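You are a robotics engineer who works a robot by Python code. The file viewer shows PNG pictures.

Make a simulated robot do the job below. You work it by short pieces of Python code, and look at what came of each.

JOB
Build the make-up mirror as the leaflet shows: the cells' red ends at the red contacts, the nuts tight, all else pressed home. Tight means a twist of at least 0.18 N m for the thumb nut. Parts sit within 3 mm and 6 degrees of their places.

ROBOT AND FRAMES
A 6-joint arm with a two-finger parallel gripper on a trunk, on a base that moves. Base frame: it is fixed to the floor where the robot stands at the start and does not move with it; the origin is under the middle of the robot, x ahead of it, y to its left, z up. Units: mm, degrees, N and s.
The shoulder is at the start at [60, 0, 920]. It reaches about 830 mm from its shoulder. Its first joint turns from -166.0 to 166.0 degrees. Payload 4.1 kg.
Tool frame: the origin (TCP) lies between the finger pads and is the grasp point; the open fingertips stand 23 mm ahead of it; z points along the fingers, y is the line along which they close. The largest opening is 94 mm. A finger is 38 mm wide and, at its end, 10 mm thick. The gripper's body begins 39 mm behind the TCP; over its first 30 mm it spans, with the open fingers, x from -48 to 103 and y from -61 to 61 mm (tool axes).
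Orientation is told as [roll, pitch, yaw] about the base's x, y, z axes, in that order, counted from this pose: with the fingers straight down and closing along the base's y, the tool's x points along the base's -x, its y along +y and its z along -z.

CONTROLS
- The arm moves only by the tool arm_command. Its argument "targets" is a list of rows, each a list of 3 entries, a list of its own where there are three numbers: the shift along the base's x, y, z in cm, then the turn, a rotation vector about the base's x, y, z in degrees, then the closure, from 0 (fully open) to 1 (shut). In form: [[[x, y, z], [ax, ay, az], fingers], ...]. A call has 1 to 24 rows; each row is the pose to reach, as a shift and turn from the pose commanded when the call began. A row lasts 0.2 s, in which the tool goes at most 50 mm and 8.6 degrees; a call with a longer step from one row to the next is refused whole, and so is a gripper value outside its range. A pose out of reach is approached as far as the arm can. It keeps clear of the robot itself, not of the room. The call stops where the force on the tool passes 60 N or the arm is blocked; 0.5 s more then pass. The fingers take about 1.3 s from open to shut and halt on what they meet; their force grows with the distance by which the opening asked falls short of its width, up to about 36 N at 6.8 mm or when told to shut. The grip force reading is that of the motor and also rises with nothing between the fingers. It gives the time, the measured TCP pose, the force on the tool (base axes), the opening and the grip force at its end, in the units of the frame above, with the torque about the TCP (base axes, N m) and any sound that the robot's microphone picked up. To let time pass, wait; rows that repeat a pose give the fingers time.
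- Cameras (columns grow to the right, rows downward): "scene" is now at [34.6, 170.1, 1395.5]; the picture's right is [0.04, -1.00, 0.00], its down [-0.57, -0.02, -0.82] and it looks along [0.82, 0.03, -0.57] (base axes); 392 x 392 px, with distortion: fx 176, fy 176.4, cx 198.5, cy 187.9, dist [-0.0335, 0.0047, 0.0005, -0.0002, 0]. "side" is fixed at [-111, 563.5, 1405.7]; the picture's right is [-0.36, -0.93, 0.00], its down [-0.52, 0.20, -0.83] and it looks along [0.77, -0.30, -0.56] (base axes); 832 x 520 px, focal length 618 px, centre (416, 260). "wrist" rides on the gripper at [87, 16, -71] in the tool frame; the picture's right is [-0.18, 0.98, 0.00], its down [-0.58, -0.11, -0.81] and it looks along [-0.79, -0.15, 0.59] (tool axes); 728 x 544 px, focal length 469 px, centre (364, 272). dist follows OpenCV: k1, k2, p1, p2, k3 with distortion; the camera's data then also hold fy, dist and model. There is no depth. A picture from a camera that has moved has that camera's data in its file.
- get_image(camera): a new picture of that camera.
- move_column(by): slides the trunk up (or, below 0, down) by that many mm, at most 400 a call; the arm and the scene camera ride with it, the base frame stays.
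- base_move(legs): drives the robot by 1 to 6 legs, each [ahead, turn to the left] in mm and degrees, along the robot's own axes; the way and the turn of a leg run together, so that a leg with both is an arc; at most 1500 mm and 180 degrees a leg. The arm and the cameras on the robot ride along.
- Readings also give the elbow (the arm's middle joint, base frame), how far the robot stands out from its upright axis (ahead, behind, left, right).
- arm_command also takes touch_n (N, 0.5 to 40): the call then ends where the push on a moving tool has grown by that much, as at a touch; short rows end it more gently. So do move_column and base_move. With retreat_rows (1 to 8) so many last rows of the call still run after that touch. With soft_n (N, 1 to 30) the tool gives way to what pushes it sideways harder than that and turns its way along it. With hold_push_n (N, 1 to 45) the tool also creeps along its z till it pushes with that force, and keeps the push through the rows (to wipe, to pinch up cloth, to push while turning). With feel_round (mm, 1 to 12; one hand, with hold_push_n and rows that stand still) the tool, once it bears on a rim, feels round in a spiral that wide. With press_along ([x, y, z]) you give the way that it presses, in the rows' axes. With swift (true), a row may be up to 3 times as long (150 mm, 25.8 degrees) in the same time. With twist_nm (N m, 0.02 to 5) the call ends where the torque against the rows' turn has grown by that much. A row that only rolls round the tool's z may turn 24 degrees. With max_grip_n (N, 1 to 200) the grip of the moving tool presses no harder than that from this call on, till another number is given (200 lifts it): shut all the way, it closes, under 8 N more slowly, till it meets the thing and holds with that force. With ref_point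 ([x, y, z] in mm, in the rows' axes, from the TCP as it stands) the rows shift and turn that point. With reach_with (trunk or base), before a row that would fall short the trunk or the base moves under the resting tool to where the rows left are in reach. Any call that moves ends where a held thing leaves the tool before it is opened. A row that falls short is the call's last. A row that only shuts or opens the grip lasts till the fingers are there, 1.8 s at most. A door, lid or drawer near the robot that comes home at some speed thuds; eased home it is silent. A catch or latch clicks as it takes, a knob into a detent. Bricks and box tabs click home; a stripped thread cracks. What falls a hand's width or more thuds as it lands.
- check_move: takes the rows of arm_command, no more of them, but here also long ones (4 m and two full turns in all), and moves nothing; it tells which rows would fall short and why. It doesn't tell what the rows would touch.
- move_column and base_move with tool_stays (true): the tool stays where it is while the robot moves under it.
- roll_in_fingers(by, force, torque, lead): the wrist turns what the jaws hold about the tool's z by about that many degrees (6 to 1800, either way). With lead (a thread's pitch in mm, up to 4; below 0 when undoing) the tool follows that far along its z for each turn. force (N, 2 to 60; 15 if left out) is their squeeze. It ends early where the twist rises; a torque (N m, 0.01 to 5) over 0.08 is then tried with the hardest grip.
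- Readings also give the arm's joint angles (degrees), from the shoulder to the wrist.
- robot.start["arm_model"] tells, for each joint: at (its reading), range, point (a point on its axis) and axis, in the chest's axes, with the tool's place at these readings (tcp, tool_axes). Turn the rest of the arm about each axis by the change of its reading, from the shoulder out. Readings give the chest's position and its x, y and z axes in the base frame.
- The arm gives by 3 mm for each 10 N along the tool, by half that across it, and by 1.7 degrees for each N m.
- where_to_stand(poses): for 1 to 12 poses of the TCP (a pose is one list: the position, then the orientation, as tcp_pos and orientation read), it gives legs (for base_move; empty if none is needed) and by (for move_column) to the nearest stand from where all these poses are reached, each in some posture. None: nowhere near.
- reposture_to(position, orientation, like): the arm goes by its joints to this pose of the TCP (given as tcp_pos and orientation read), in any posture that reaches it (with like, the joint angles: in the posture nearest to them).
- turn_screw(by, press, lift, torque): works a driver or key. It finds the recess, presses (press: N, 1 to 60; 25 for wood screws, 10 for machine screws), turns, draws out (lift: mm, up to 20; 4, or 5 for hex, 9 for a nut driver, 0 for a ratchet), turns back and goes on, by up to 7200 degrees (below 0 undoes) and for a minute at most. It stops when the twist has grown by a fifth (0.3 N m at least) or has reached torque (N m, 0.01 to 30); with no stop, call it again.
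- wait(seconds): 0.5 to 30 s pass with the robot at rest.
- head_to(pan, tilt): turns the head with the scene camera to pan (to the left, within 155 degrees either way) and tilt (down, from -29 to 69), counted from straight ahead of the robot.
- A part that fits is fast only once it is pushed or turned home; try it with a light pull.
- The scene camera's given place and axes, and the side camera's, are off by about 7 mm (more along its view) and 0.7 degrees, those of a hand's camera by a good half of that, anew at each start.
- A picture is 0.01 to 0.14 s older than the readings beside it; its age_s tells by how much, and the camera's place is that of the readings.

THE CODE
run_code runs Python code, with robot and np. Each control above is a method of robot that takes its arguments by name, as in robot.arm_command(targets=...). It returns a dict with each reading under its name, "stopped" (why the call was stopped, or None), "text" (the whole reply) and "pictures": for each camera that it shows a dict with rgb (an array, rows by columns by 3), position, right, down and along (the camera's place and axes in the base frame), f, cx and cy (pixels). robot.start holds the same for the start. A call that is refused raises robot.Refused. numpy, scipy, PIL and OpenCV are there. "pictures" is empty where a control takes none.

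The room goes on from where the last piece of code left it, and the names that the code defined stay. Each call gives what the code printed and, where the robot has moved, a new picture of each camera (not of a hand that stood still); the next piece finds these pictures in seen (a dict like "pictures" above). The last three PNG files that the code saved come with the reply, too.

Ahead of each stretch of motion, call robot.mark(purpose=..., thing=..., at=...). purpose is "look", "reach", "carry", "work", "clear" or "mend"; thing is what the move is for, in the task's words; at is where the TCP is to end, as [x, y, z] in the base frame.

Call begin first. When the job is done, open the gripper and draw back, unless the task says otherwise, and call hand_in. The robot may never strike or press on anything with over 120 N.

Request:
begin()

```text
The code runs in /workdir/runs/start0.
time_s: 0.0
tcp_pos: [284.4, -227.0, 1043.1]
orientation: [0.0, 0.0, 0.0]
ft_force: [0.1, -0.1, -0.3]
ft_torque: [0.0, 0.01, -0.01]
finger_gap: 94.1
grip_force: 0.0
joint angles: [45.3, -10.2, 0.0, 108.6, 0.0, 81.6, -45.3]
elbow: [49.8, 10.8, 1232.6]
trunk travel left (down, up): [-350.0, 240.0]
robot x, y, heading: [2.5, 2.7, -0.2]
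stands out: [337.0, 255.0, 280.0, 288.0]
chest position: [0.7, 0.5, 919.6]
chest axes: [[1.0, 0.0, 0.0], [0.0, 1.0, 0.0], [0.0, 0.0, 1.0]]
head pan, tilt: [2.3, 35.0]
at 0 s; pictures: scene, wrist, side
```

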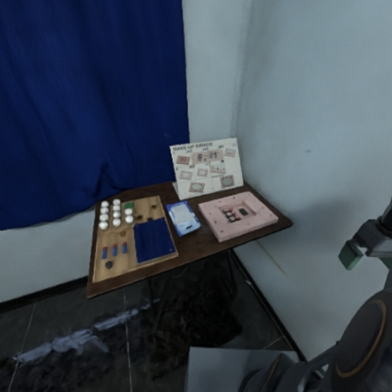

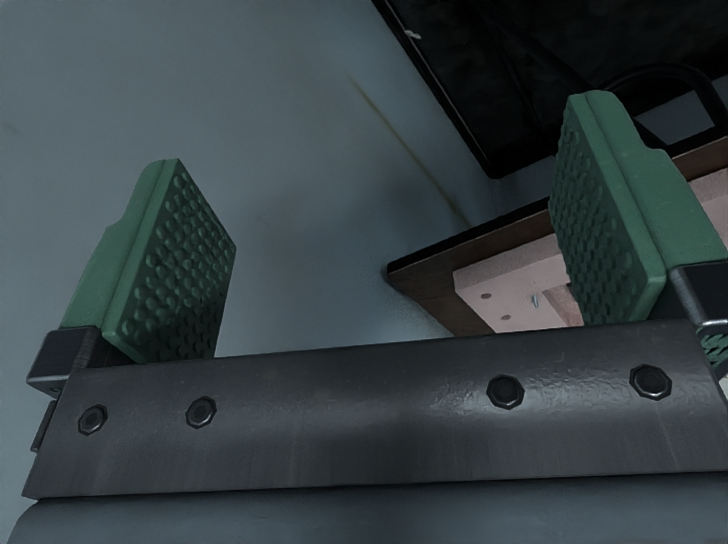

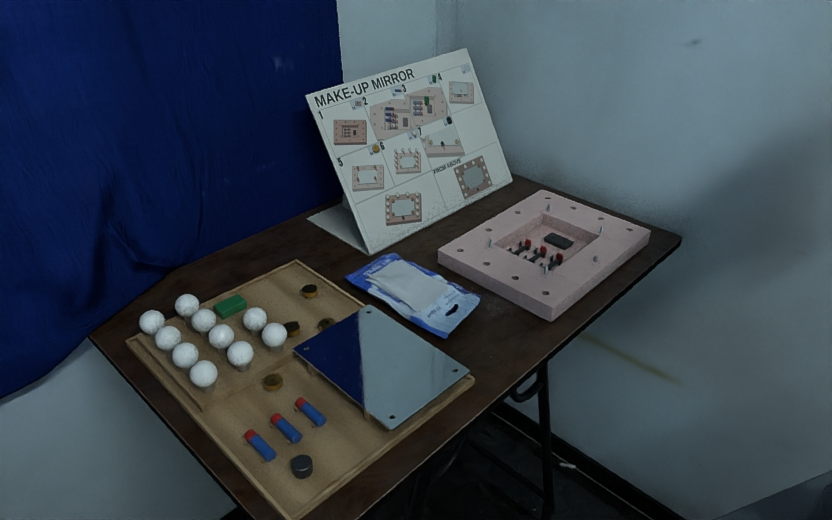

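```python
import cv2, numpy as np
from PIL import Image
print(robot.start.keys())
for k,v in robot.start.items():
    if k not in('pictures',): print(k, v if k!='text' else '')
P=robot.start['pictures']
for k,p in P.items():
    print(k,{a:(b if a!='rgb' else b.shape) for a,b in p.items()})
def crop(p,x0,y0,x1,y1,s,name,gain=1.0):
    im=p['rgb'] if isinstance(p,dict) else p
    c=im[y0:y1,x0:x1]
    c=cv2.resize(c,None,fx=s,fy=s,interpolation=cv2.INTER_CUBIC)
    c=np.clip(c.astype(float)*gain,0,255).astype(np.uint8)
    Image.fromarray(c).save(name)
crop(P['side'],295,40,525,260,5,'a.png',1.5)
crop(P['side'],110,240,490,520,3,'b.png',1.5)
crop(P['side'],420,170,690,330,5,'c.png',1.5)
```

```text
dict_keys(['stopped', 'text', 'time_s', 'tcp_pos', 'orientation', 'ft_force', 'ft_torque', 'finger_gap', 'grip_force', 'joint angles', 'elbow', 'trunk travel left (down, up)', 'robot x, y, heading', 'stands out', 'chest position', 'chest axes', 'head pan, tilt', 'pictures', 'arm_model'])
stopped None
text 
time_s 0.0
tcp_pos [284.4, -227.0, 1043.1]
orientation [0.0, 0.0, 0.0]
ft_force [0.1, -0.1, -0.3]
ft_torque [0.0, 0.01, -0.01]
finger_gap 94.1
grip_force 0.0
joint angles [45.3, -10.2, 0.0, 108.6, 0.0, 81.6, -45.3]
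elbow [49.8, 10.8, 1232.6]
trunk travel left (down, up) [-350.0, 240.0]
robot x, y, heading [2.5, 2.7, -0.2]
stands out [337.0, 255.0, 280.0, 288.0]
chest position [0.7, 0.5, 919.6]
chest axes [[1.0, 0.0, 0.0], [0.0, 1.0, 0.0], [0.0, 0.0, 1.0]]
head pan, tilt [2.3, 35.0]
arm_model {'at': [45.27, -10.18, 0.0, 108.62, 0.0, 81.56, -45.27], 'range': [[-164.0, 164.0], [-84.0, 118.0], [0.0, 0.0], [2.0, 147.0], [-164.0, 164.0], [-115.0, 115.0], [-172.0, 172.0]], 'point': [[60.0, 0.0, -160.8], [60.0, 0.0, 0.1], [48.4, 11.7, 92.2], [46.3, 13.8, 313.7], [125.1, -65.7, 333.7], [284.5, -226.7, 300.1], [284.5, -226.7, 230.1]], 'axis': [[0.0, 0.0, -1.0], [0.7105, 0.7037, 0.0], [0.0, 0.0, 0.0], [0.7105, 0.7037, 0.0], [0.6961, -0.7028, -0.1469], [0.7105, 0.7037, -0.0001], [-0.0001, 0.0, -1.0]], 'slides': [False, False, False, False, False, False, False], 'tcp': [284.5, -226.7, 123.1], 'tool_axes': [[-1.0, 0.0, 0.0001], [0.0, 1.0, 0.0], [-0.0001, 0.0, -1.0]]}
scene {'position': array([  34.6,  170.1, 1395.5]), 'right': array([ 0.0395, -0.9992,  0.    ]), 'down': array([-0.5735, -0.0227, -0.8189]), 'along': array([ 0.8182,  0.0323, -0.574 ]), 'f': 176.0, 'cx': 198.5, 'cy': 187.9, 'fy': 176.4, 'dist': array([-0.0335,  0.0047,  0.0005, -0.0002,  0.    ]), 'model': 'radial', 'age_s': 0.025, 'rgb': (392, 392, 3)}
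wrist {'position': array([ 196.4, -210.6, 1114.4]), 'right': array([0.1834, 0.983 , 0.001 ]), 'down': array([ 0.5812, -0.1094,  0.8064]), 'along': array([ 0.7928, -0.1473, -0.5914]), 'f': 469.0, 'cx': 364.0, 'cy': 272.0, 'age_s': 0.018, 'rgb': (544, 728, 3)}
side {'position': array([-111. ,  563.5, 1405.7]), 'right': array([-0.3648, -0.9311,  0.    ]), 'down': array([-0.5183,  0.2031, -0.8307]), 'along': array([ 0.7735, -0.3031, -0.5567]), 'f': 618.0, 'cx': 416.0, 'cy': 260.0, 'age_s': 0.045, 'rgb': (520, 832, 3)}
at 0 s; pictures: a.png, b.png, c.png
```

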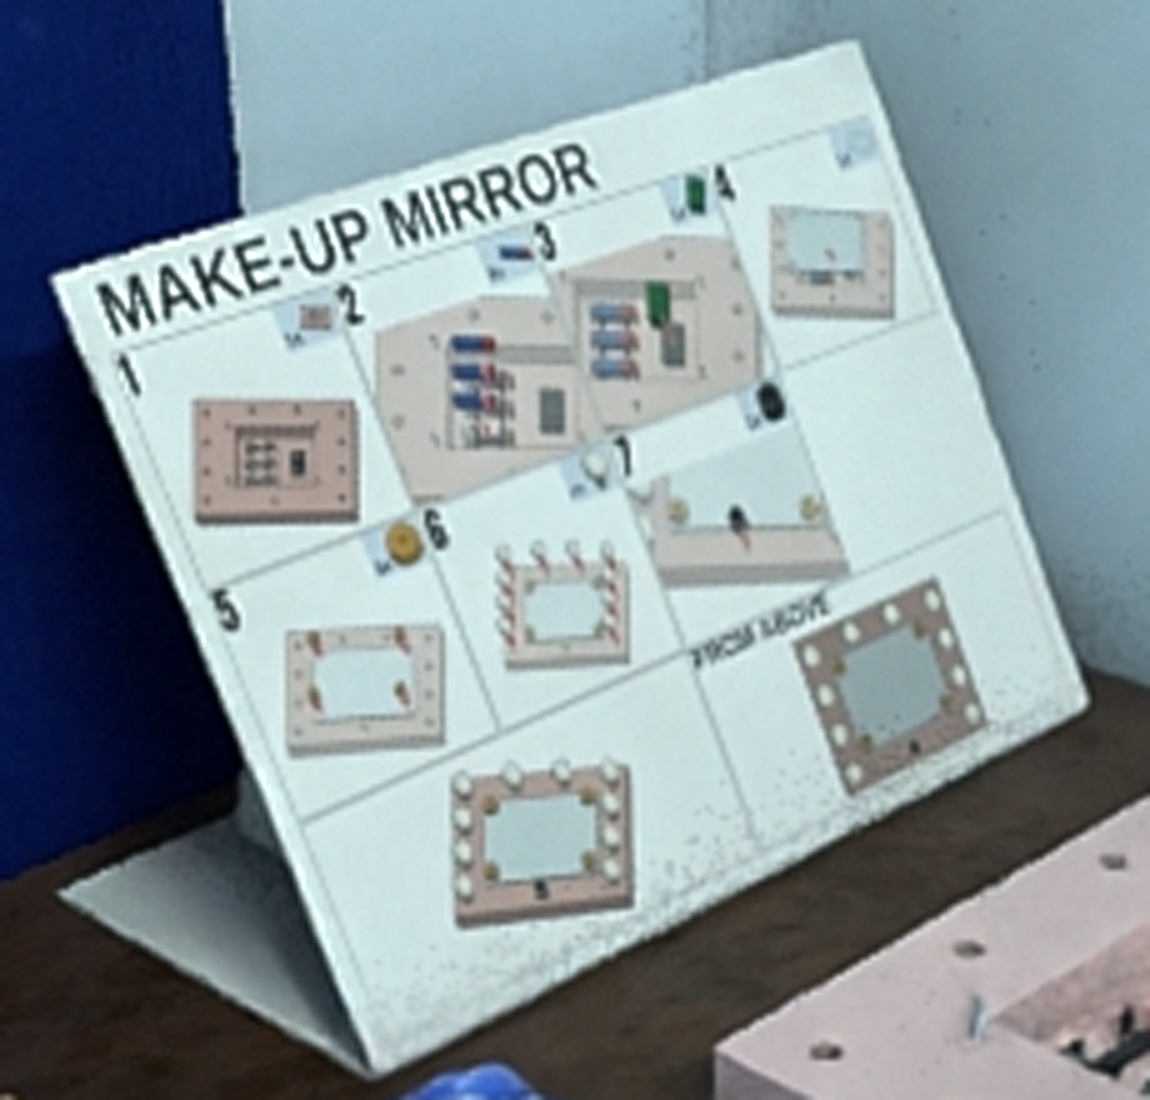

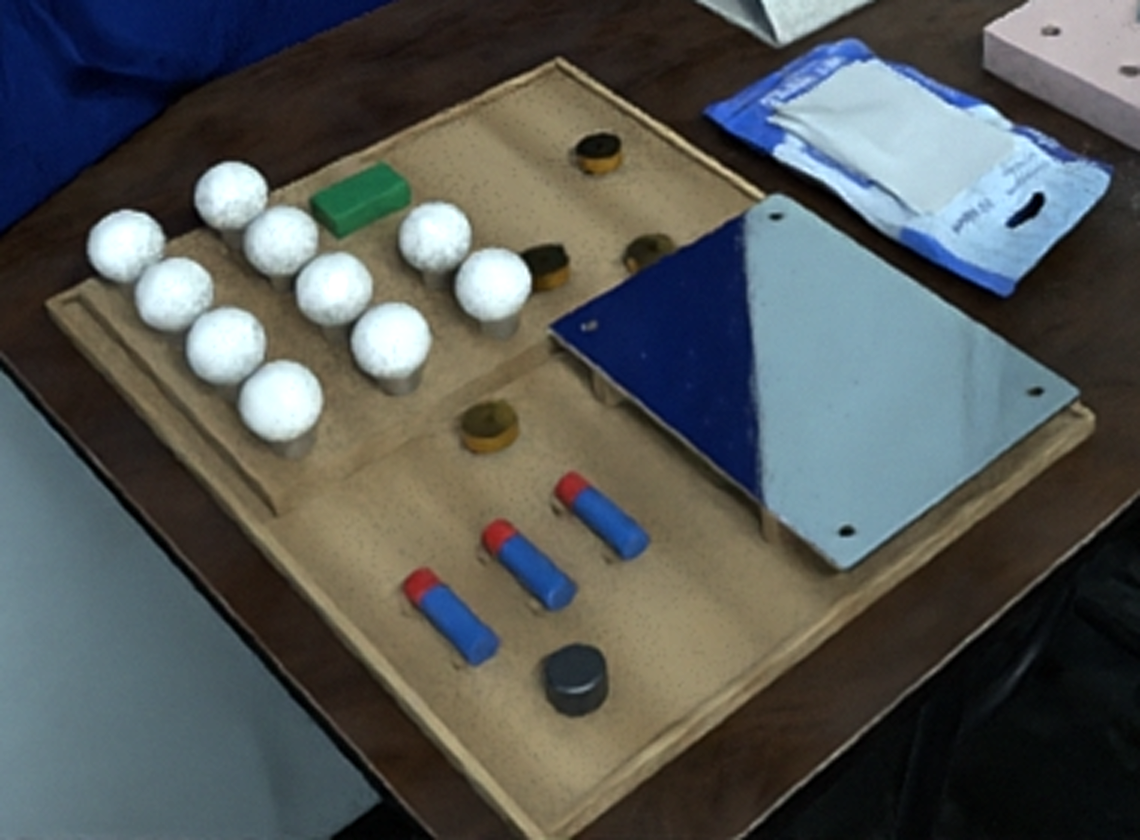

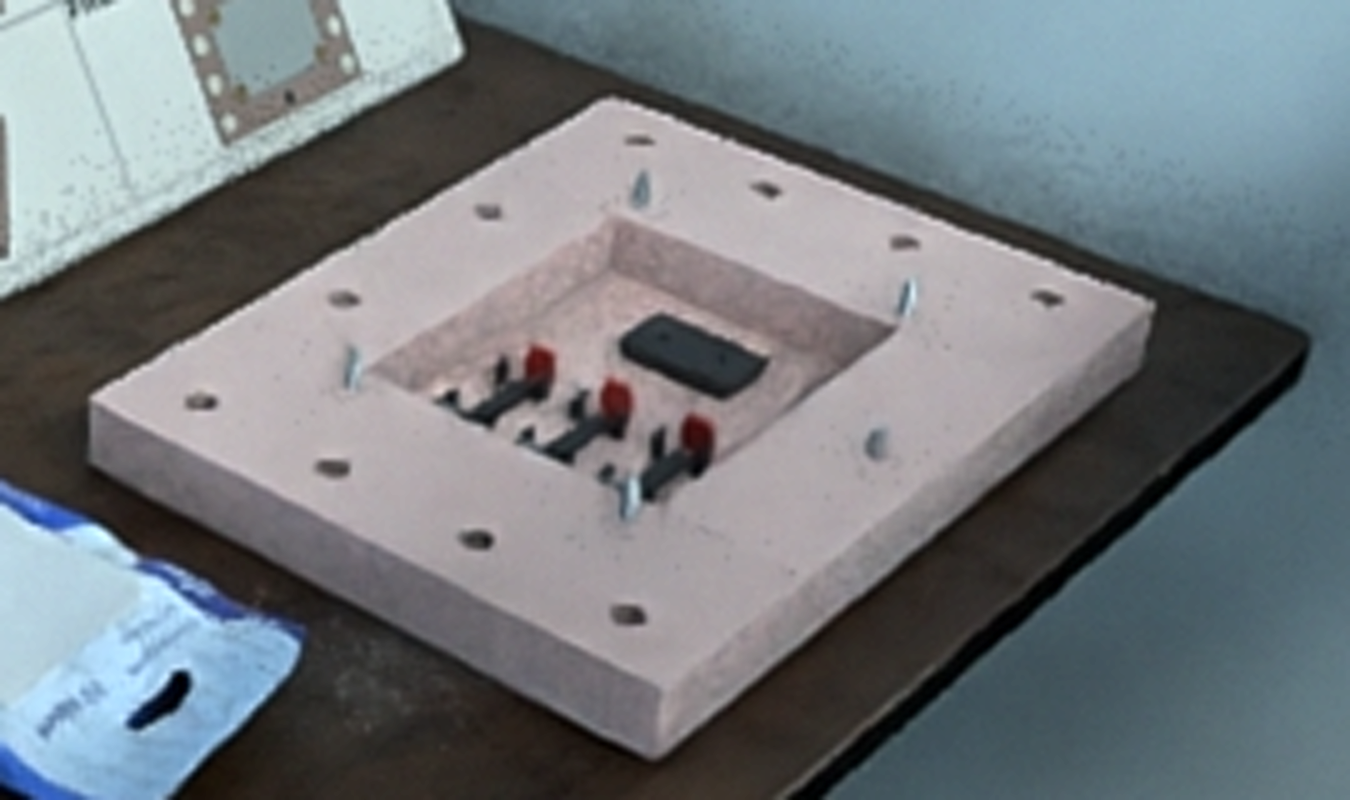

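```python
def grab(cam,n=1):
    acc=None
    for i in range(n):
        r=robot.get_image(camera=cam)
        p=r['pictures'][cam] if 'pictures' in r else r
        acc=p['rgb'].astype(float) if acc is None else acc+p['rgb']
    p=dict(p); p['rgb']=np.clip(acc/n+0.5,0,255).astype(np.uint8); p['f32']=(acc/n).astype(np.float32)
    return p
def ray(p,u,v):
    if 'dist' in p:
        K=np.array([[p['f'],0,p['cx']],[0,p.get('fy',p['f']),p['cy']],[0,0,1]])
        x,y=cv2.undistortPoints(np.array([[[u,v]]],float),K,np.array(p['dist']))[0,0]
    else:
        x=(u-p['cx'])/p['f']; y=(v-p['cy'])/p['f']
    d=p['along']+x*p['right']+y*p['down']
    return np.array(p['position'],float),d/np.linalg.norm(d)
def proj(p,X):
    X=np.atleast_2d(np.array(X,float))-p['position']
    c=np.stack([X@p['right'],X@p['down'],X@p['along']],1)
    if 'dist' in p:
        K=np.array([[p['f'],0,p['cx']],[0,p.get('fy',p['f']),p['cy']],[0,0,1]])
        return cv2.projectPoints(c,np.zeros(3),np.zeros(3),K,np.array(p['dist']))[0][:,0]
    return np.stack([p['cx']+p['f']*c[:,0]/c[:,2],p['cy']+p['f']*c[:,1]/c[:,2]],1)
def onz(p,u,v,z):
    o,d=ray(p,u,v); return o+d*(z-o[2])/d[2]
def tri(obs):
    A=np.zeros((3,3));b=np.zeros(3);R=[]
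    for p,u,v in obs:
        o,d=ray(p,u,v);M=np.eye(3)-np.outer(d,d);A+=M;b+=M@o;R.append((M,o))
    X=np.linalg.solve(A,b)
    return X,[round(float(np.linalg.norm(M@(X-o))),1) for M,o in R]
np.set_printoptions(precision=2,suppress=True,linewidth=160)
S0=grab('side',8); C0=grab('scene',8); W0=grab('wrist',4)
crop(C0,80,125,300,305,6,'a.png',1.5)
# leaflet rectified
src=np.float32([[305.3,94.8],[466.5,48.2],[513,181],[370,254.5]])
dst=np.float32([[0,0],[1400,0],[1400,1000],[0,1000]])
H=cv2.getPerspectiveTransform(src,dst)
w=cv2.warpPerspective(S0['f32'],H,(1400,1000),flags=cv2.INTER_LANCZOS4)
Image.fromarray(np.clip(w*1.5,0,255).astype(np.uint8)).save('b.png')
print(robot.get_image(camera='scene').keys())
```

```text
dict_keys(['stopped', 'text', 'taken', 'pictures'])
at 0 s; pictures: a.png, b.png
```

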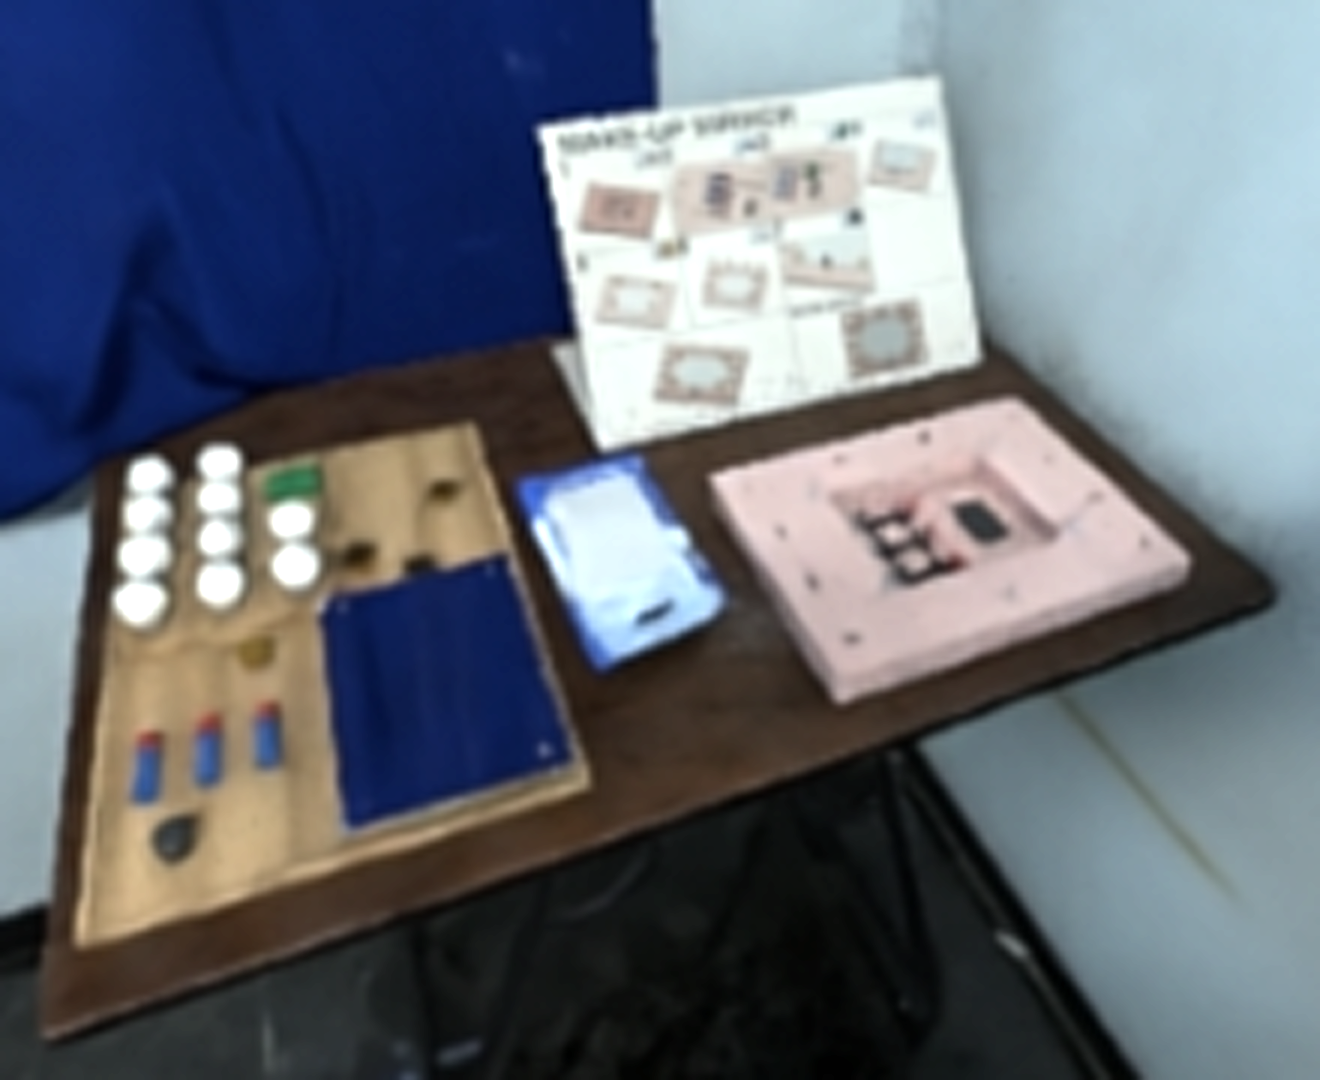

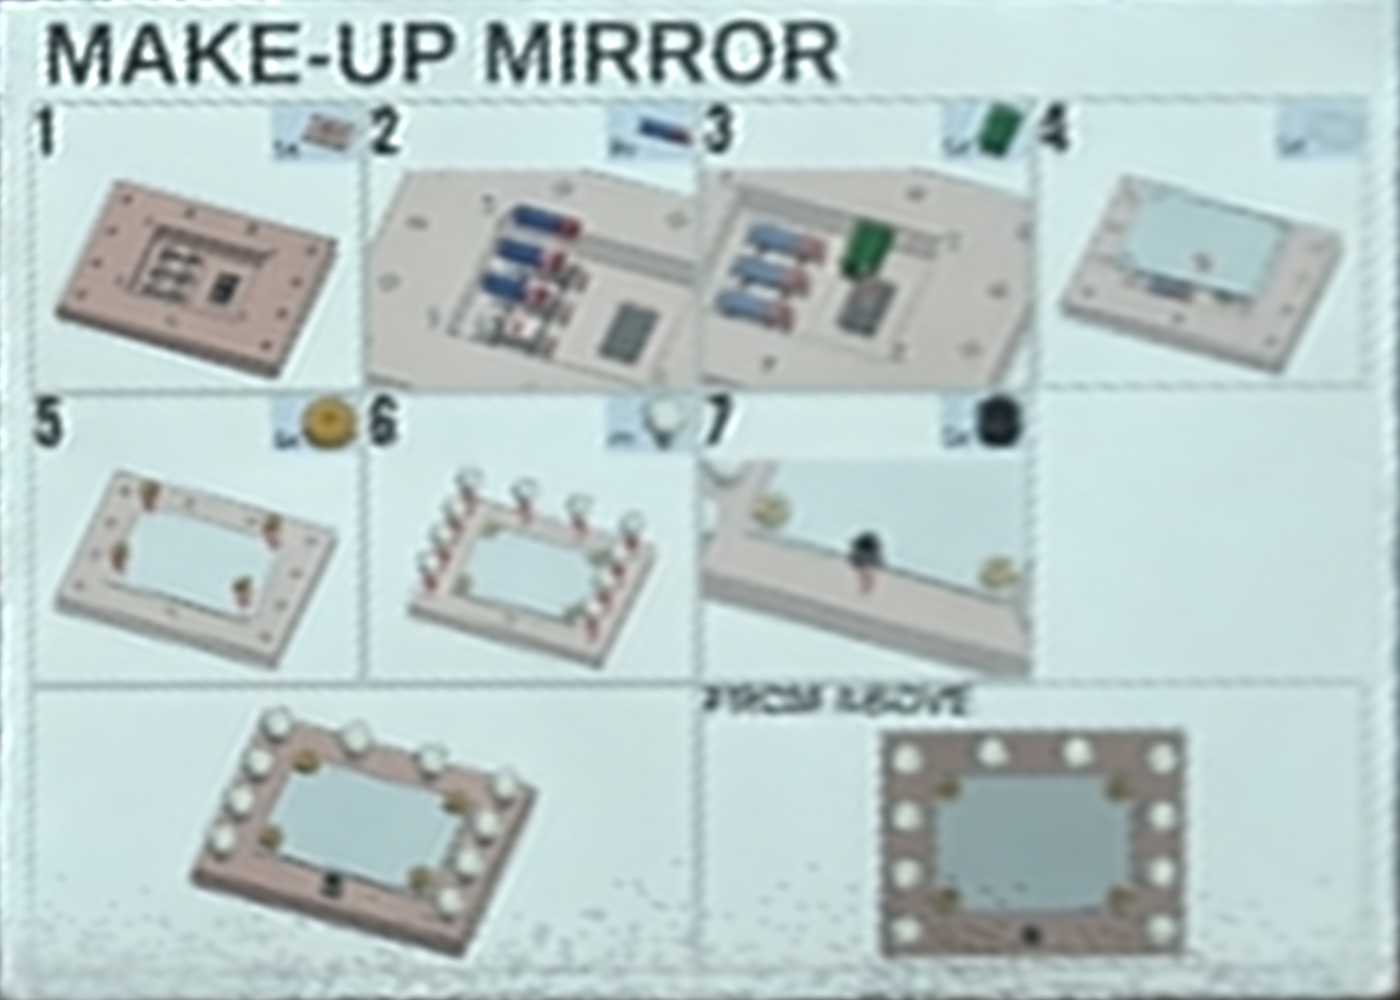

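```python
def un(u,v,x0,y0,s): return (x0+(u+0.5)/s-0.5, y0+(v+0.5)/s-0.5)
sc=lambda u,v: (C0,*un(u,v,80,125,6))
sb=lambda u,v: (S0,*un(u,v,110,240,3))
scc=lambda u,v: (S0,*un(u,v,420,170,5))
pts={
'fr_FL':(sc(712,473),scc(90,400)),'fr_FR':(sc(1018,397),scc(610,96)),'fr_NR':(sc(1190,556),scc(1155,302)),'fr_NL':(sc(836,686),scc(665,687)),
'hole_NL':(sc(852,638),scc(627,614)),'hole_L2':(sc(813,583),scc(476,540)),'hole_L3':(sc(781,531),scc(332,467)),'hole_NR':(sc(1145,543),scc(1047,297)),
'sock':(sc(981,520),scc(695,350)),
'tab_NR':(sc(1279,592),scc(1311,338)),
'mir_FL':(sc(323,597),sb(550,328)),'mir_FR':(sc(510,555),sb(778,193)),'mir_NL':(sc(346,829),sb(838,570)),'mir_NR':(sc(574,760),sb(1080,393)),
'cell1':(sc(148,768),sb(452,615)),'cell2':(sc(208,750),sb(530,565)),'cell3':(sc(267,736),sb(602,515)),
'knob':(sc(175,836),sb(576,678)),'green':(sc(293,484),sb(361,198)),
'nutA':(sc(256,652),sb(490,426)),'nutB':(sc(357,555),sb(545,266)),'nutC':(sc(443,490),sb(598,152)),
'b0':(sc(141,601),sb(281,401)),'b1':(sc(144,555),sb(226,345)),'b2':(sc(147,512),sb(174,293)),'b3':(sc(150,476),sb(126,245)),
'b4':(sc(220,582),sb(391,341)),'b5':(sc(220,537),sb(334,288)),'b6':(sc(220,497),sb(281,241)),'b7':(sc(219,463),sb(231,197)),
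'b8':(sc(295,564),sb(493,284)),'b9':(sc(291,520),sb(435,237)),
'tray_NL':(sc(78,942),sb(540,838)),'tray_NR':(sc(590,780),sb(1096,415)),'tray_FR':(sc(473,422),sb(558,58)),
'leaf_TL':(sc(537,126),(S0,305.3,94.8)),'leaf_TR':(sc(938,76),(S0,466.5,48.2)),'leaf_BR':(sc(981,364),(S0,513,181)),'leaf_BL':(sc(598,448),(S0,370,254.5)),
}
T={}
for k,o in pts.items():
    T[k],e=tri(o); print(k,T[k],e)
```

```text
fr_FL [717.43 198.35 821.14] [0.2, 0.2]
fr_FR [829.04 -77.39 830.92] [3.4, 3.4]
fr_NR [ 605.01 -158.6   846.46] [0.7, 0.7]
fr_NL [491.43 107.54 832.63] [1.2, 1.2]
hole_NL [537.05  93.03 825.7 ] [0.3, 0.3]
hole_L2 [587.76 118.49 826.9 ] [0.1, 0.1]
hole_L3 [644.78 141.32 824.86] [0.0, 0.0]
hole_NR [ 627.91 -133.2   839.38] [1.3, 1.3]
sock [674.23 -20.4  816.22] [1.0, 1.0]
tab_NR [ 598.67 -230.12  818.61] [0.1, 0.1]
mir_FL [575.22 485.32 806.65] [2.0, 2.0]
mir_FR [625.74 353.08 810.7 ] [1.1, 1.1]
mir_NL [386.59 406.21 807.15] [3.2, 3.2]
mir_NR [434.53 273.31 816.92] [3.0, 3.0]
cell1 [433.76 557.98 791.58] [2.1, 2.1]
cell2 [447.81 522.88 792.9 ] [2.6, 2.6]
cell3 [461.71 487.89 793.56] [1.3, 1.3]
knob [385.82 517.54 791.54] [3.2, 3.2]
green [703.59 555.77 808.95] [0.7, 0.7]
nutA [532.14 523.24 794.35] [1.1, 1.1]
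nutB [627.3  477.06 800.85] [1.1, 1.1]
nutC [712.23 429.51 798.91] [0.4, 0.4]
b0 [549.3 608.5 824.9] [1.2, 1.2]
b1 [594.94 628.31 825.76] [1.1, 1.1]
b2 [641.73 648.59 826.15] [1.5, 1.5]
b3 [687.03 668.38 825.78] [0.8, 0.8]
b4 [569.86 557.55 825.9 ] [1.1, 1.1]
b5 [616.57 577.41 826.43] [1.0, 1.0]
b6 [662.98 597.46 825.89] [1.2, 1.2]
b7 [706.95 617.37 825.89] [0.3, 0.3]
b8 [588.47 506.73 828.83] [0.7, 0.7]
b9 [634.63 526.75 829.2 ] [1.4, 1.4]
tray_NL [319.9  545.21 790.93] [1.9, 1.9]
tray_NR [433.28 264.34 799.92] [2.0, 2.0]
tray_FR [818.69 428.7  792.86] [1.8, 1.8]
leaf_TL [ 919.95  361.67 1048.44] [4.1, 4.1]
leaf_TR [1060.61   -9.18 1053.07] [6.5, 6.5]
leaf_BR [911.37 -59.87 812.21] [4.4, 4.4]
leaf_BL [775.02 303.8  799.83] [1.2, 1.2]
at 0 s; pictures: none, as the robot has not moved
```

```python
def gam(p,x0,y0,x1,y1,s,name,g=0.5,mx=255):
    im=p['f32'] if 'f32' in p else p['rgb'].astype(np.float32)
    c=cv2.resize(im[y0:y1,x0:x1],None,fx=s,fy=s,interpolation=cv2.INTER_CUBIC)
    Image.fromarray((255*np.clip(c/mx,0,1)**g).astype(np.uint8)).save(name)
gam(C0,60,200,392,392,4,'a.png',0.5,120)
gam(S0,330,300,832,520,2.5,'b.png',0.5,100)
gam(W0,0,0,728,544,1.5,'c.png',0.5,150)
poses=[[687,668,830,0,0,22],[687,668,900,0,0,22],[386,517,800,0,0,22],[790,-70,860,0,0,22],[790,-70,930,0,0,22],[628,-133,860,0,0,22],[712,430,810,0,0,22],[537,93,860,0,0,22]]
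print(robot.where_to_stand(poses=poses))
```

```text
{'stopped': None, 'text': 'legs: None\nby: None', 'legs': None, 'by': None, 'pictures': {}}
at 0 s; pictures: scene, wrist, side, a.png, b.png, c.png
```

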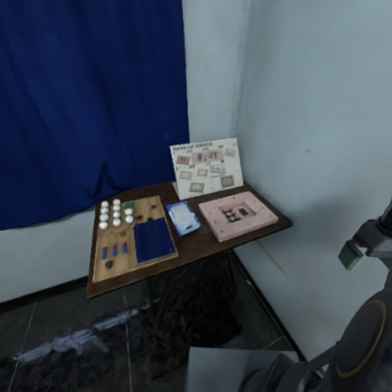

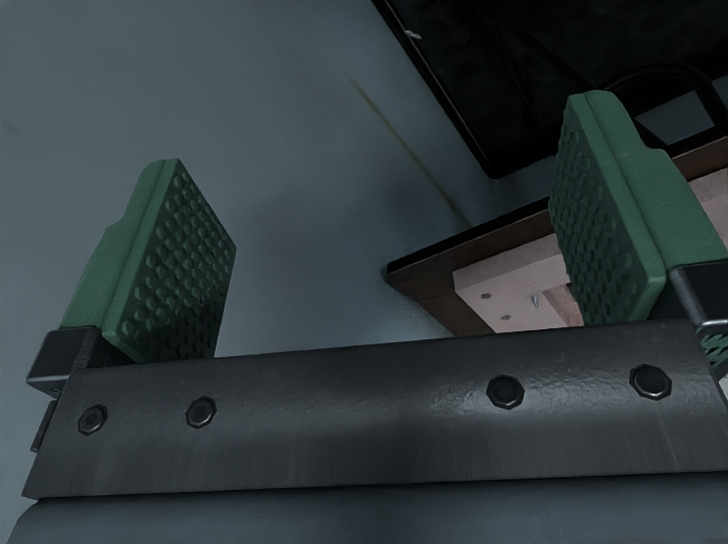

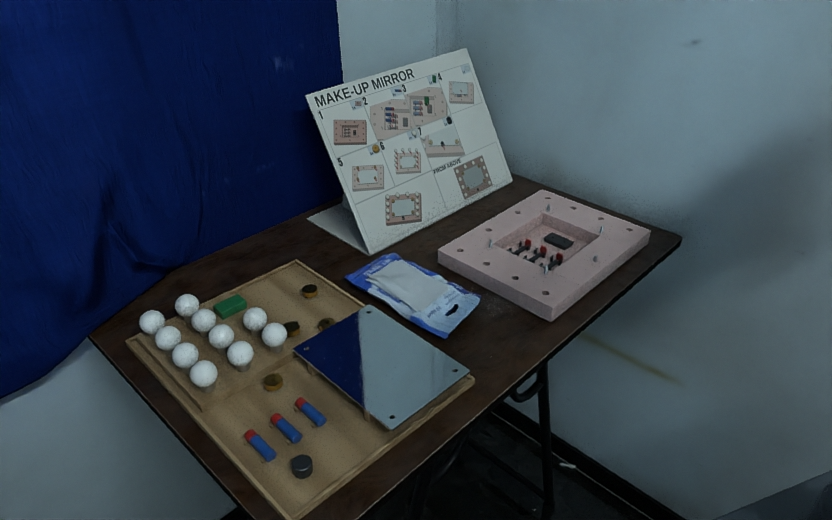

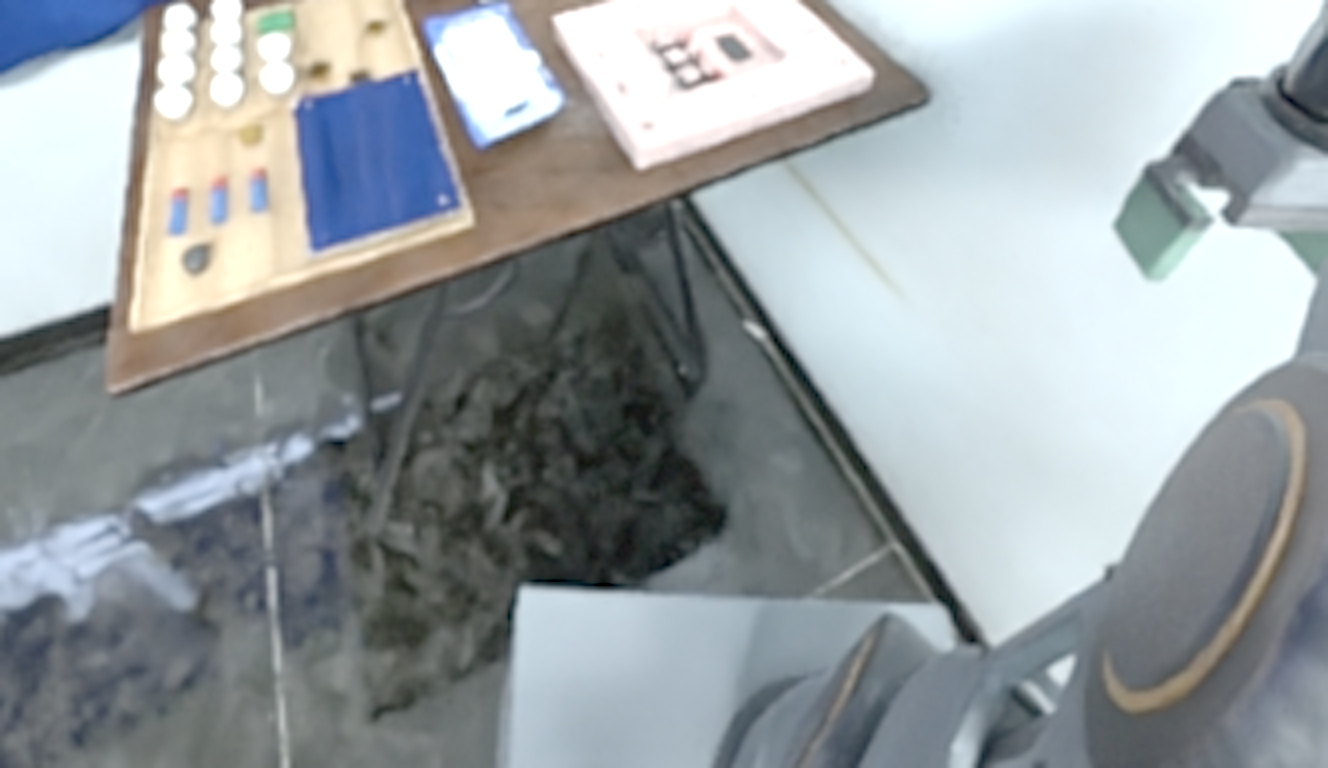

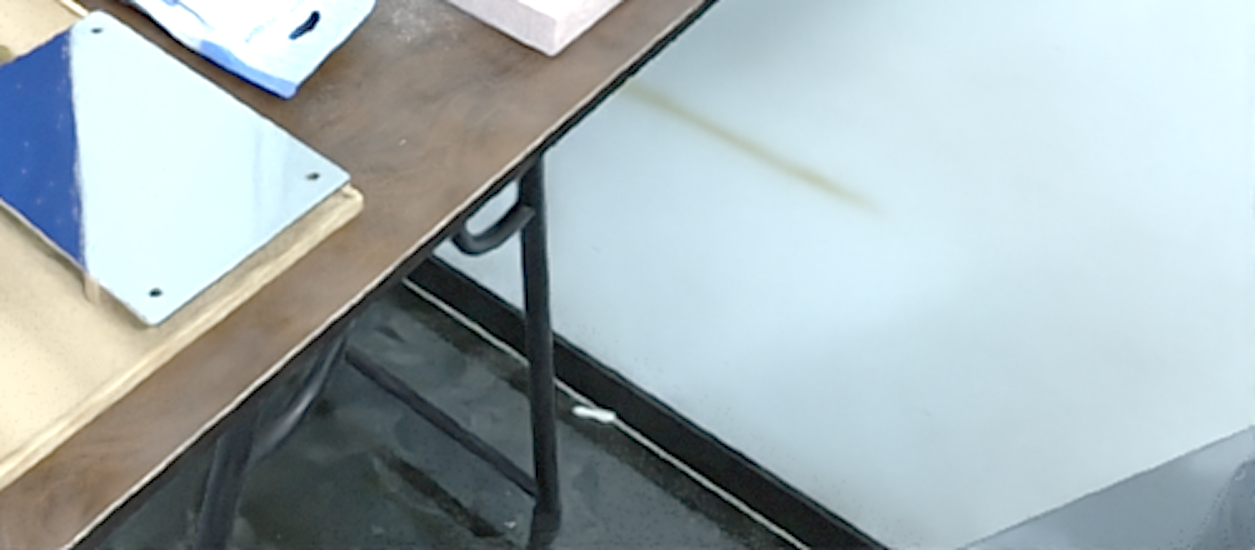

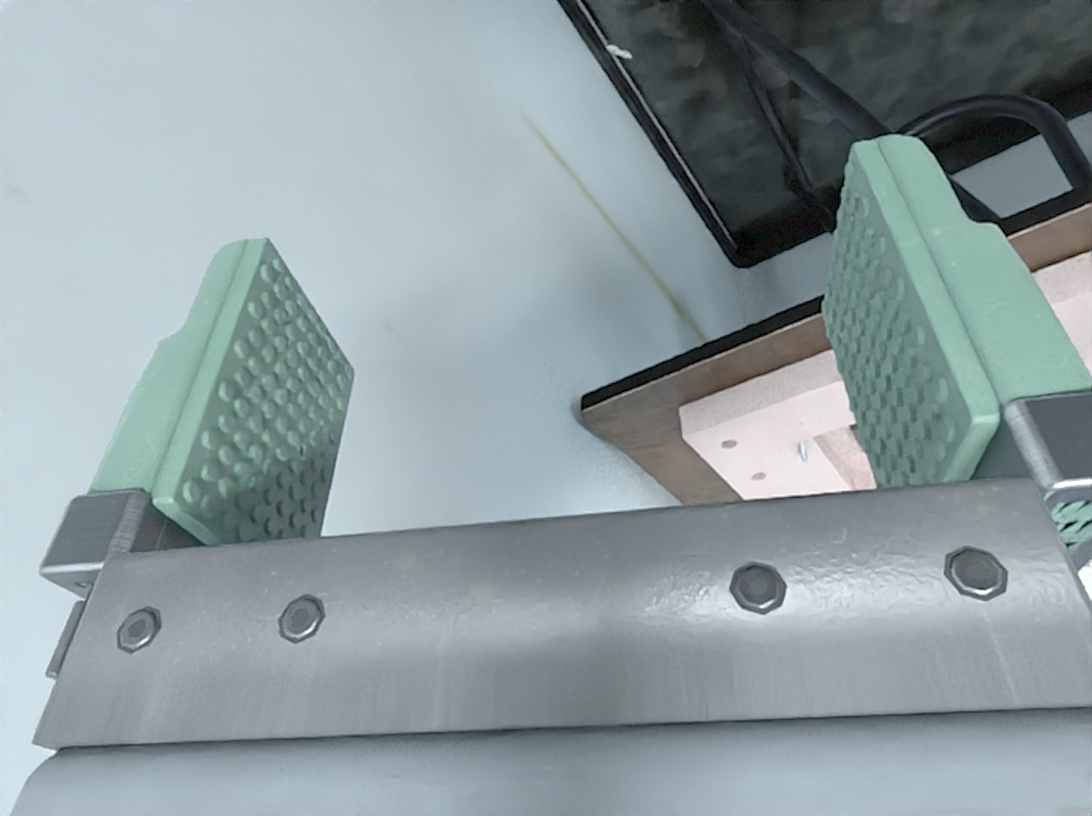

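```python
th=np.radians(22); Av=np.array([np.cos(th),np.sin(th),0]); Lv=np.array([-np.sin(th),np.cos(th),0])
al=lambda X: np.array([X@Av,X@Lv,X[2]])
for n,(u,v,z) in {'footR':(690,393,0),'footL':(372,550,0),'wall1':(972,640,0),'wall2':(690,215,0),'backwall':(50,360,0),'baseL':(520,587,300),'baseR':(945,603,300),'tabNL':(107,390,790)}.items():
    X=onz(C0,*un(u,v,60,200,4),z); print(n,X,al(X))
print(onz(S0,*un(545,545,330,300,2.5),0))
for k in T: print(k,al(T[k]),end='; ')
print()
def ws(ps): 
    r=robot.where_to_stand(poses=ps); return r['legs'],r['by']
print('b3',ws([[687,668,830,0,0,22]]))
print('b3+FR',ws([[687,668,830,0,0,22],[795,-68,860,0,0,22]]))
print('b3+NR',ws([[687,668,830,0,0,22],[628,-133,860,0,0,22]]))
print('b3+NL',ws([[687,668,830,0,0,22],[537,93,860,0,0,22]]))
print('FR',ws([[795,-68,860,0,0,22]]))
print('cells',ws([[434,558,810,0,0,22],[660,20,830,0,0,-68]]))
print('green',ws([[704,556,810,0,0,-68],[674,-20,830,0,0,22]]))
print('green+FR',ws([[704,556,810,0,0,-68],[795,-68,860,0,0,22]]))
```

```text
footR [627.58 -54.44   0.  ] [ 561.49 -285.57    0.  ]
footL [373.05 473.74   0.  ] [523.35 299.5    0.  ]
wall1 [ 296.75 -432.17    0.  ] [ 113.25 -511.87    0.  ]
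wall2 [1005.29  -96.69    0.  ] [ 895.87 -466.24    0.  ]
backwall [ 628.2  1165.52    0.  ] [1019.07  845.33    0.  ]
baseL [272.64 221.98 300.  ] [335.95 103.68 300.  ]
baseR [ 273.03 -284.29  300.  ] [ 146.66 -365.86  300.  ]
tabNL [272.26 541.11 790.  ] [455.14 399.72 790.  ]
[635.57 -85.32   0.  ]
fr_FL [739.5  -84.84 821.14]; fr_FR [ 739.68 -382.32  830.92]; fr_NR [ 501.54 -373.69  846.46]; fr_NL [495.93 -84.39 832.63]; hole_NL [ 532.8  -114.92  825.7 ]; hole_L2 [ 589.35 -110.32  826.9 ]; hole_L3 [ 650.76 -110.51  824.86]; hole_NR [ 532.29 -358.72  839.38]; sock [ 617.49 -271.49  816.22]; tab_NR [ 468.87 -437.63  818.61]; mir_FL [715.14 234.5  806.65]; mir_FR [712.44  92.96 810.7 ]; mir_NL [510.61 231.82 807.15]; mir_NR [505.27  90.63 816.92]; cell1 [611.2  354.86 791.58]; cell2 [611.07 317.06 792.9 ]; cell3 [610.85 279.4  793.56]; knob [551.6  335.33 791.54]; green [860.56 251.73 808.95]; nutA [689.4  285.8  794.35]; nutB [760.34 207.33 800.85]; nutC [821.26 131.43 798.91]; b0 [737.25 358.42 824.9 ]; b1 [786.99 359.69 825.76]; b2 [837.97 360.97 826.15]; b3 [887.39 362.35 825.78]; b4 [737.22 303.48 825.9 ]; b5 [787.97 304.4  826.43]; b6 [838.52 305.6  825.89]; b7 [886.74 307.59 825.89]; b8 [735.44 249.38 828.83]; b9 [785.74 250.65 829.2 ]; tray_NL [500.85 385.67 790.93]; tray_NR [500.75  82.78 799.92]; tray_FR [919.66  90.8  792.86]; leaf_TL [ 988.44   -9.28 1048.44]; leaf_TR [ 979.94 -405.82 1053.07]; leaf_BR [ 822.58 -396.92  812.21]; leaf_BL [832.39  -8.65 799.83]; 
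b3 ([[0.0, 78.7], [764.9, 0.0], [0.0, -78.7]], 0.0)
b3+FR ([[0.0, 21.8], [403.9, 0.0], [0.0, -36.8]], 200.0)
b3+NR ([[0.0, 21.8], [403.9, 0.0], [0.0, -36.8]], 200.0)
b3+NL ([[0.0, 63.4], [335.4, 0.0], [0.0, -33.4]], 0.0)
FR ([[0.0, -18.4], [237.2, 0.0], [0.0, 18.4]], 0.0)
cells ([[0.0, 45.0], [212.1, 0.0], [0.0, -45.0]], 0.0)
green ([[0.0, 21.8], [403.9, 0.0], [0.0, -36.8]], 200.0)
green+FR ([[0.0, 21.8], [403.9, 0.0], [0.0, -36.8]], 200.0)
at 0 s; pictures: scene, wrist, side
```

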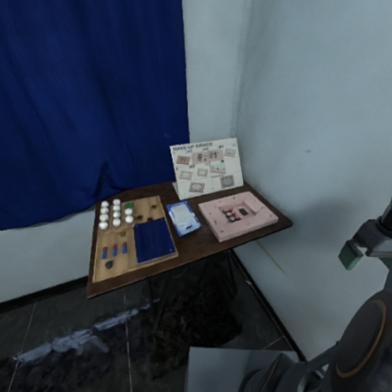

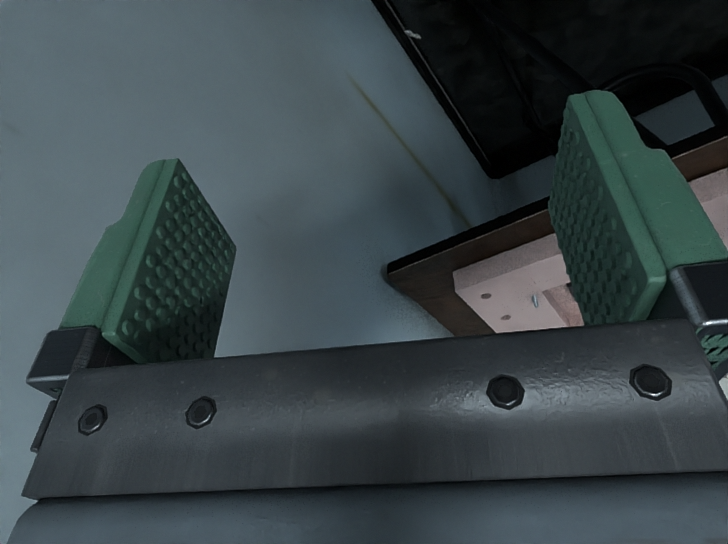

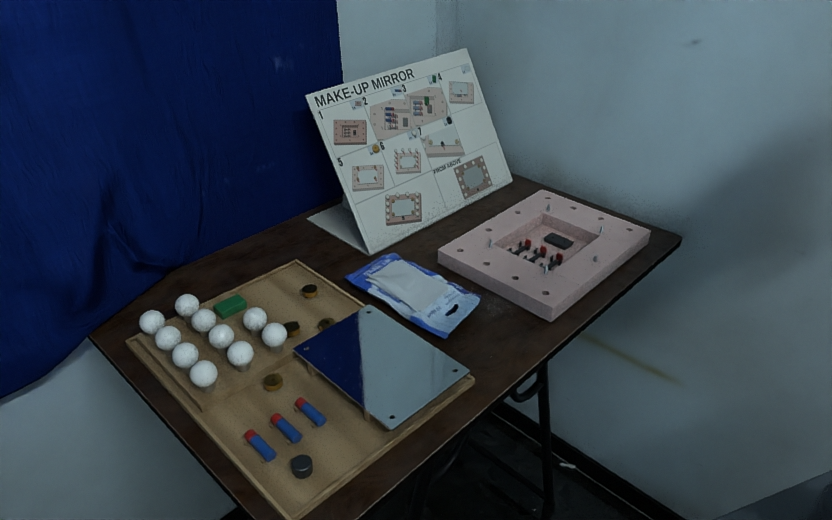

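```python
from scipy.spatial.transform import Rotation as Rot
from scipy.optimize import least_squares
R0=np.diag([-1.,1,-1])
def Rof(o): return Rot.from_euler('xyz',o,degrees=True).as_matrix()@R0
def oof(R): return Rot.from_matrix(R@R0.T).as_euler('xyz',degrees=True)
def B(a,l,z): return a*Av+l*Lv+np.array([0,0,z])
AM=robot.start['arm_model']; JI=[0,1,3,4,5,6]
def fk(q):
    R=np.eye(3);t=np.zeros(3);pts=[]
    for k,j in enumerate(JI):
        ax=np.array(AM['axis'][j]);ax=ax/np.linalg.norm(ax);p=np.array(AM['point'][j])
        pts.append(R@p+t)
        Rj=Rot.from_rotvec(ax*np.radians(q[k]-AM['at'][j])).as_matrix()
        t=t+R@(p-Rj@p);R=R@Rj
    return R@np.array(AM['tcp'])+t,R@np.array(AM['tool_axes']).T,pts
lo=np.array([AM['range'][j][0] for j in JI]);hi=np.array([AM['range'][j][1] for j in JI])
def ik(X,R,stand,q0=None):
    x,y,h,zc=stand; Rb=Rot.from_euler('z',h,degrees=True).as_matrix()
    Xc=Rb.T@(np.array(X)-[x,y,zc]);Rc=Rb.T@R
    if q0 is None:
        w=Xc-177*Rc[:,2]; q1=-np.degrees(np.arctan2(w[1],w[0]-60)); q0=np.array([q1,20,80,0,70,0.])
    def f(q):
        p,Rr,_=fk(q); return np.r_[p-Xc,200*Rot.from_matrix(Rr@Rc.T).as_rotvec()]
    s=least_squares(f,np.clip(q0,lo+.1,hi-.1),bounds=(lo,hi)); return s.x,np.linalg.norm(s.fun)
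job={'b3':(B(887,362,840),[0,0,22]),'b3up':(B(887,362,900),[0,0,22]),'FR':(B(712,-358,870),[0,0,22]),'FRup':(B(712,-358,920),[0,0,22]),
'NL':(B(533,-115,870),[0,0,22]),'knob':(B(552,335,815),[0,0,22]),'green':(B(860,252,820),[0,0,-68]),'cellp':(B(585,-200,830),[0,0,-68]),
'mirP':(B(611,238,855),[-73,0,22]),'mirQ':(B(537,-235,870),[-73,0,112]),'cell3':(B(611,279,815),[0,0,22]),'stud':(B(560,-152,850),[0,0,22])}
PS=lambda ks:[list(map(float,job[k][0]))+job[k][1] for k in ks]
print(ws(PS(job)))
print(ws(PS([k for k in job if not k.startswith('mir')])))
print(ws(PS([k for k in job if k not in('b3','b3up')])))
for (a,l,h,zc) in [(255,115,22,1000),(280,90,12,1000),(300,70,5,1000)]:
    s=B(a,l,0); print('stand',a,l,h)
    for k,(X,o) in job.items():
        q,e=ik(X,Rof(o),(s[0],s[1],h,zc)); print('  ',k,q.round(0),round(e,1))
```

```text
(None, None)
(None, None)
([[0.0, 33.7], [270.4, 0.0], [0.0, -48.7]], 200.0)
stand 255 115 22
   b3 [-23.  64.  47.   0.  69.  23.] 0.0
   b3up [-23.  60.  45.   0.  76.  23.] 0.0
   FR [ 50.  60.  50.   0.  70. -50.] 0.0
   FRup [ 50.  57.  46.   0.  77. -50.] 0.0
   NL [ 47.  10. 134.   0.  35. -47.] 0.0
   knob [-43.  21. 134.   0.  26.  43.] 0.0
   green [-14.  52.  74.   0.  54. 104.] 0.0
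   cellp [ 49.  29. 114.   0.  37.  41.] 0.0
   mirP [-45.  44. 111. -43.  91.  73.] 0.0
   mirQ [ 81.  36. 125. -87. -71. -71.] 0.0
   cell3 [-29.  22. 130.   0.  27.  29.] 0.0
   stud [ 47.  20. 125.   0.  35. -47.] 0.0
stand 280 90 12
   b3 [-37.  62.  51.   0.  67.  27.] 0.0
   b3up [-37.  58.  49.   0.  74.  27.] 0.0
   FR [ 40.  50.  69.   0.  62. -50.] 0.0
   FRup [ 40.  46.  66.   0.  68. -50.] 0.0
   NL [ 35.   4. 142.   0.  33. -45.] 0.0
   knob [-60.  22. 132.   0.  27.  50.] 0.0
   green [-28.  49.  78.   0.  52. 108.] 0.0
   cellp [ 39.  24. 123.   0.  33.  41.] 0.0
   mirP [-60.  45. 109. -38.  93.  74.] 0.0
   mirQ [ 75.  33. 133. -89. -72. -76.] 0.0
   cell3 [-46.  22. 131.   0.  27.  36.] 0.0
   stud [ 36.  14. 134.   0.  32. -46.] 0.0
stand 300 70 5
   b3 [-47.  61.  53.   0.  66.  30.] 0.0
   b3up [-47.  57.  50.   0.  73.  30.] 0.0
   FR [ 32.  43.  80.   0.  57. -49.] 0.0
   FRup [ 32.  39.  78.   0.  63. -49.] 0.0
   NL [ 27.   0. 147.   0.  34. -44.] 5.9
   knob [-72.  23. 129.   0.  28.  55.] 0.0
   green [-39.  48.  81.   0.  51. 112.] 0.0
   cellp [ 31.  20. 130.   0.  30.  42.] 0.0
   mirP [-71.  46. 107. -34.  95.  75.] 0.0
   mirQ [ 71.  31. 139. -91. -73. -80.] 0.0
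   cell3 [-59.  23. 130.   0.  27.  42.] 0.0
   stud [ 28.  10. 140.   0.  30. -45.] 0.0
at 0 s; pictures: scene, wrist, side
```

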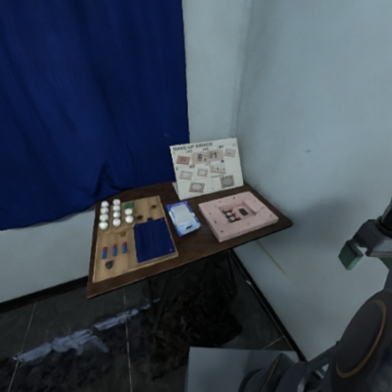

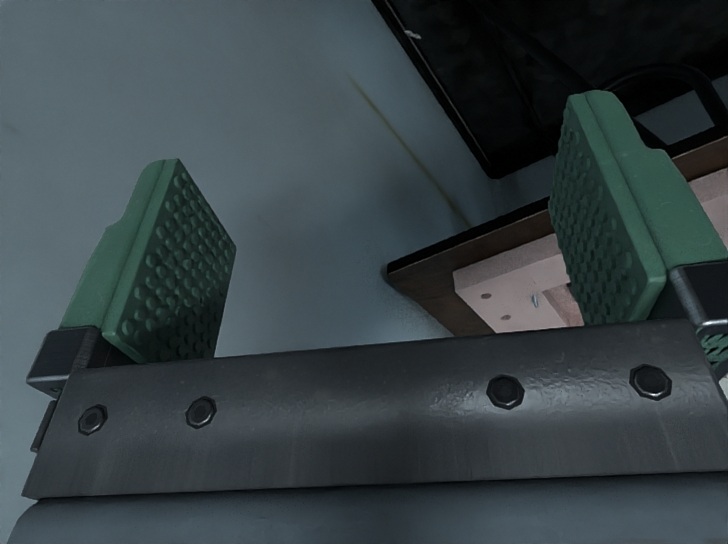

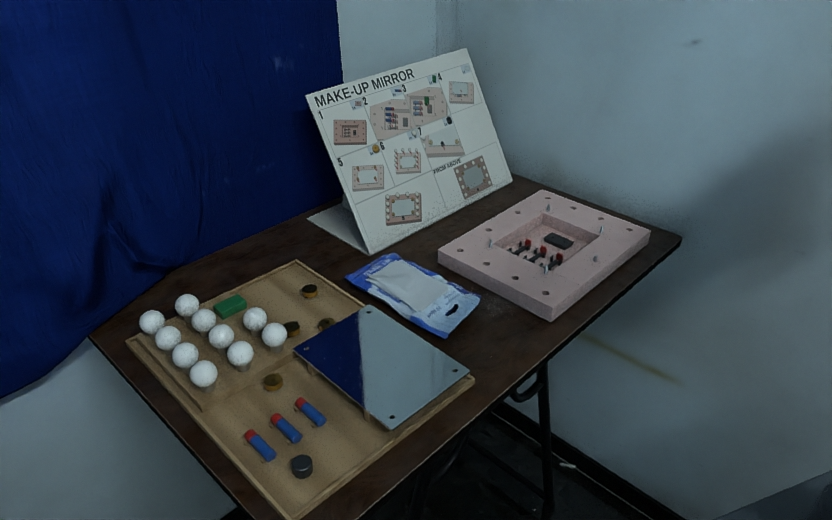

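```python
for z in (150,200,250,300,350,400,450,500):
    print(z,onz(C0,*un(520,587,60,200,4),z),onz(C0,*un(945,603,60,200,4),z),onz(S0,*un(960,548,330,300,2.5),z),onz(S0,*un(1253,425,330,300,2.5),z))
C0=grab('scene',24); S0=grab('side',16)
gam(C0,125,255,255,365,9,'a.png',0.7,45)
gam(S0,360,350,600,520,5,'b.png',0.7,45)
```

```text
150 [305.24 229.09 150.  ] [ 305.68 -346.5   150.  ] [ 417.31 -361.63  150.  ] [ 417.17 -723.22  150.  ]
200 [294.37 226.72 200.  ] [ 294.8  -325.76  200.  ] [ 396.27 -324.8   200.  ] [ 396.14 -671.98  200.  ]
250 [283.51 224.35 250.  ] [ 283.91 -305.02  250.  ] [ 375.24 -287.96  250.  ] [ 375.11 -620.75  250.  ]
300 [272.64 221.98 300.  ] [ 273.03 -284.29  300.  ] [ 354.2  -251.12  300.  ] [ 354.08 -569.51  300.  ]
350 [261.78 219.61 350.  ] [ 262.15 -263.55  350.  ] [ 333.17 -214.28  350.  ] [ 333.05 -518.28  350.  ]
400 [250.91 217.25 400.  ] [ 251.27 -242.81  400.  ] [ 312.13 -177.45  400.  ] [ 312.01 -467.04  400.  ]
450 [240.05 214.88 450.  ] [ 240.38 -222.07  450.  ] [ 291.09 -140.61  450.  ] [ 290.98 -415.81  450.  ]
500 [229.18 212.51 500.  ] [ 229.5  -201.33  500.  ] [ 270.06 -103.77  500.  ] [ 269.95 -364.57  500.  ]
at 0 s; pictures: a.png, b.png
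```

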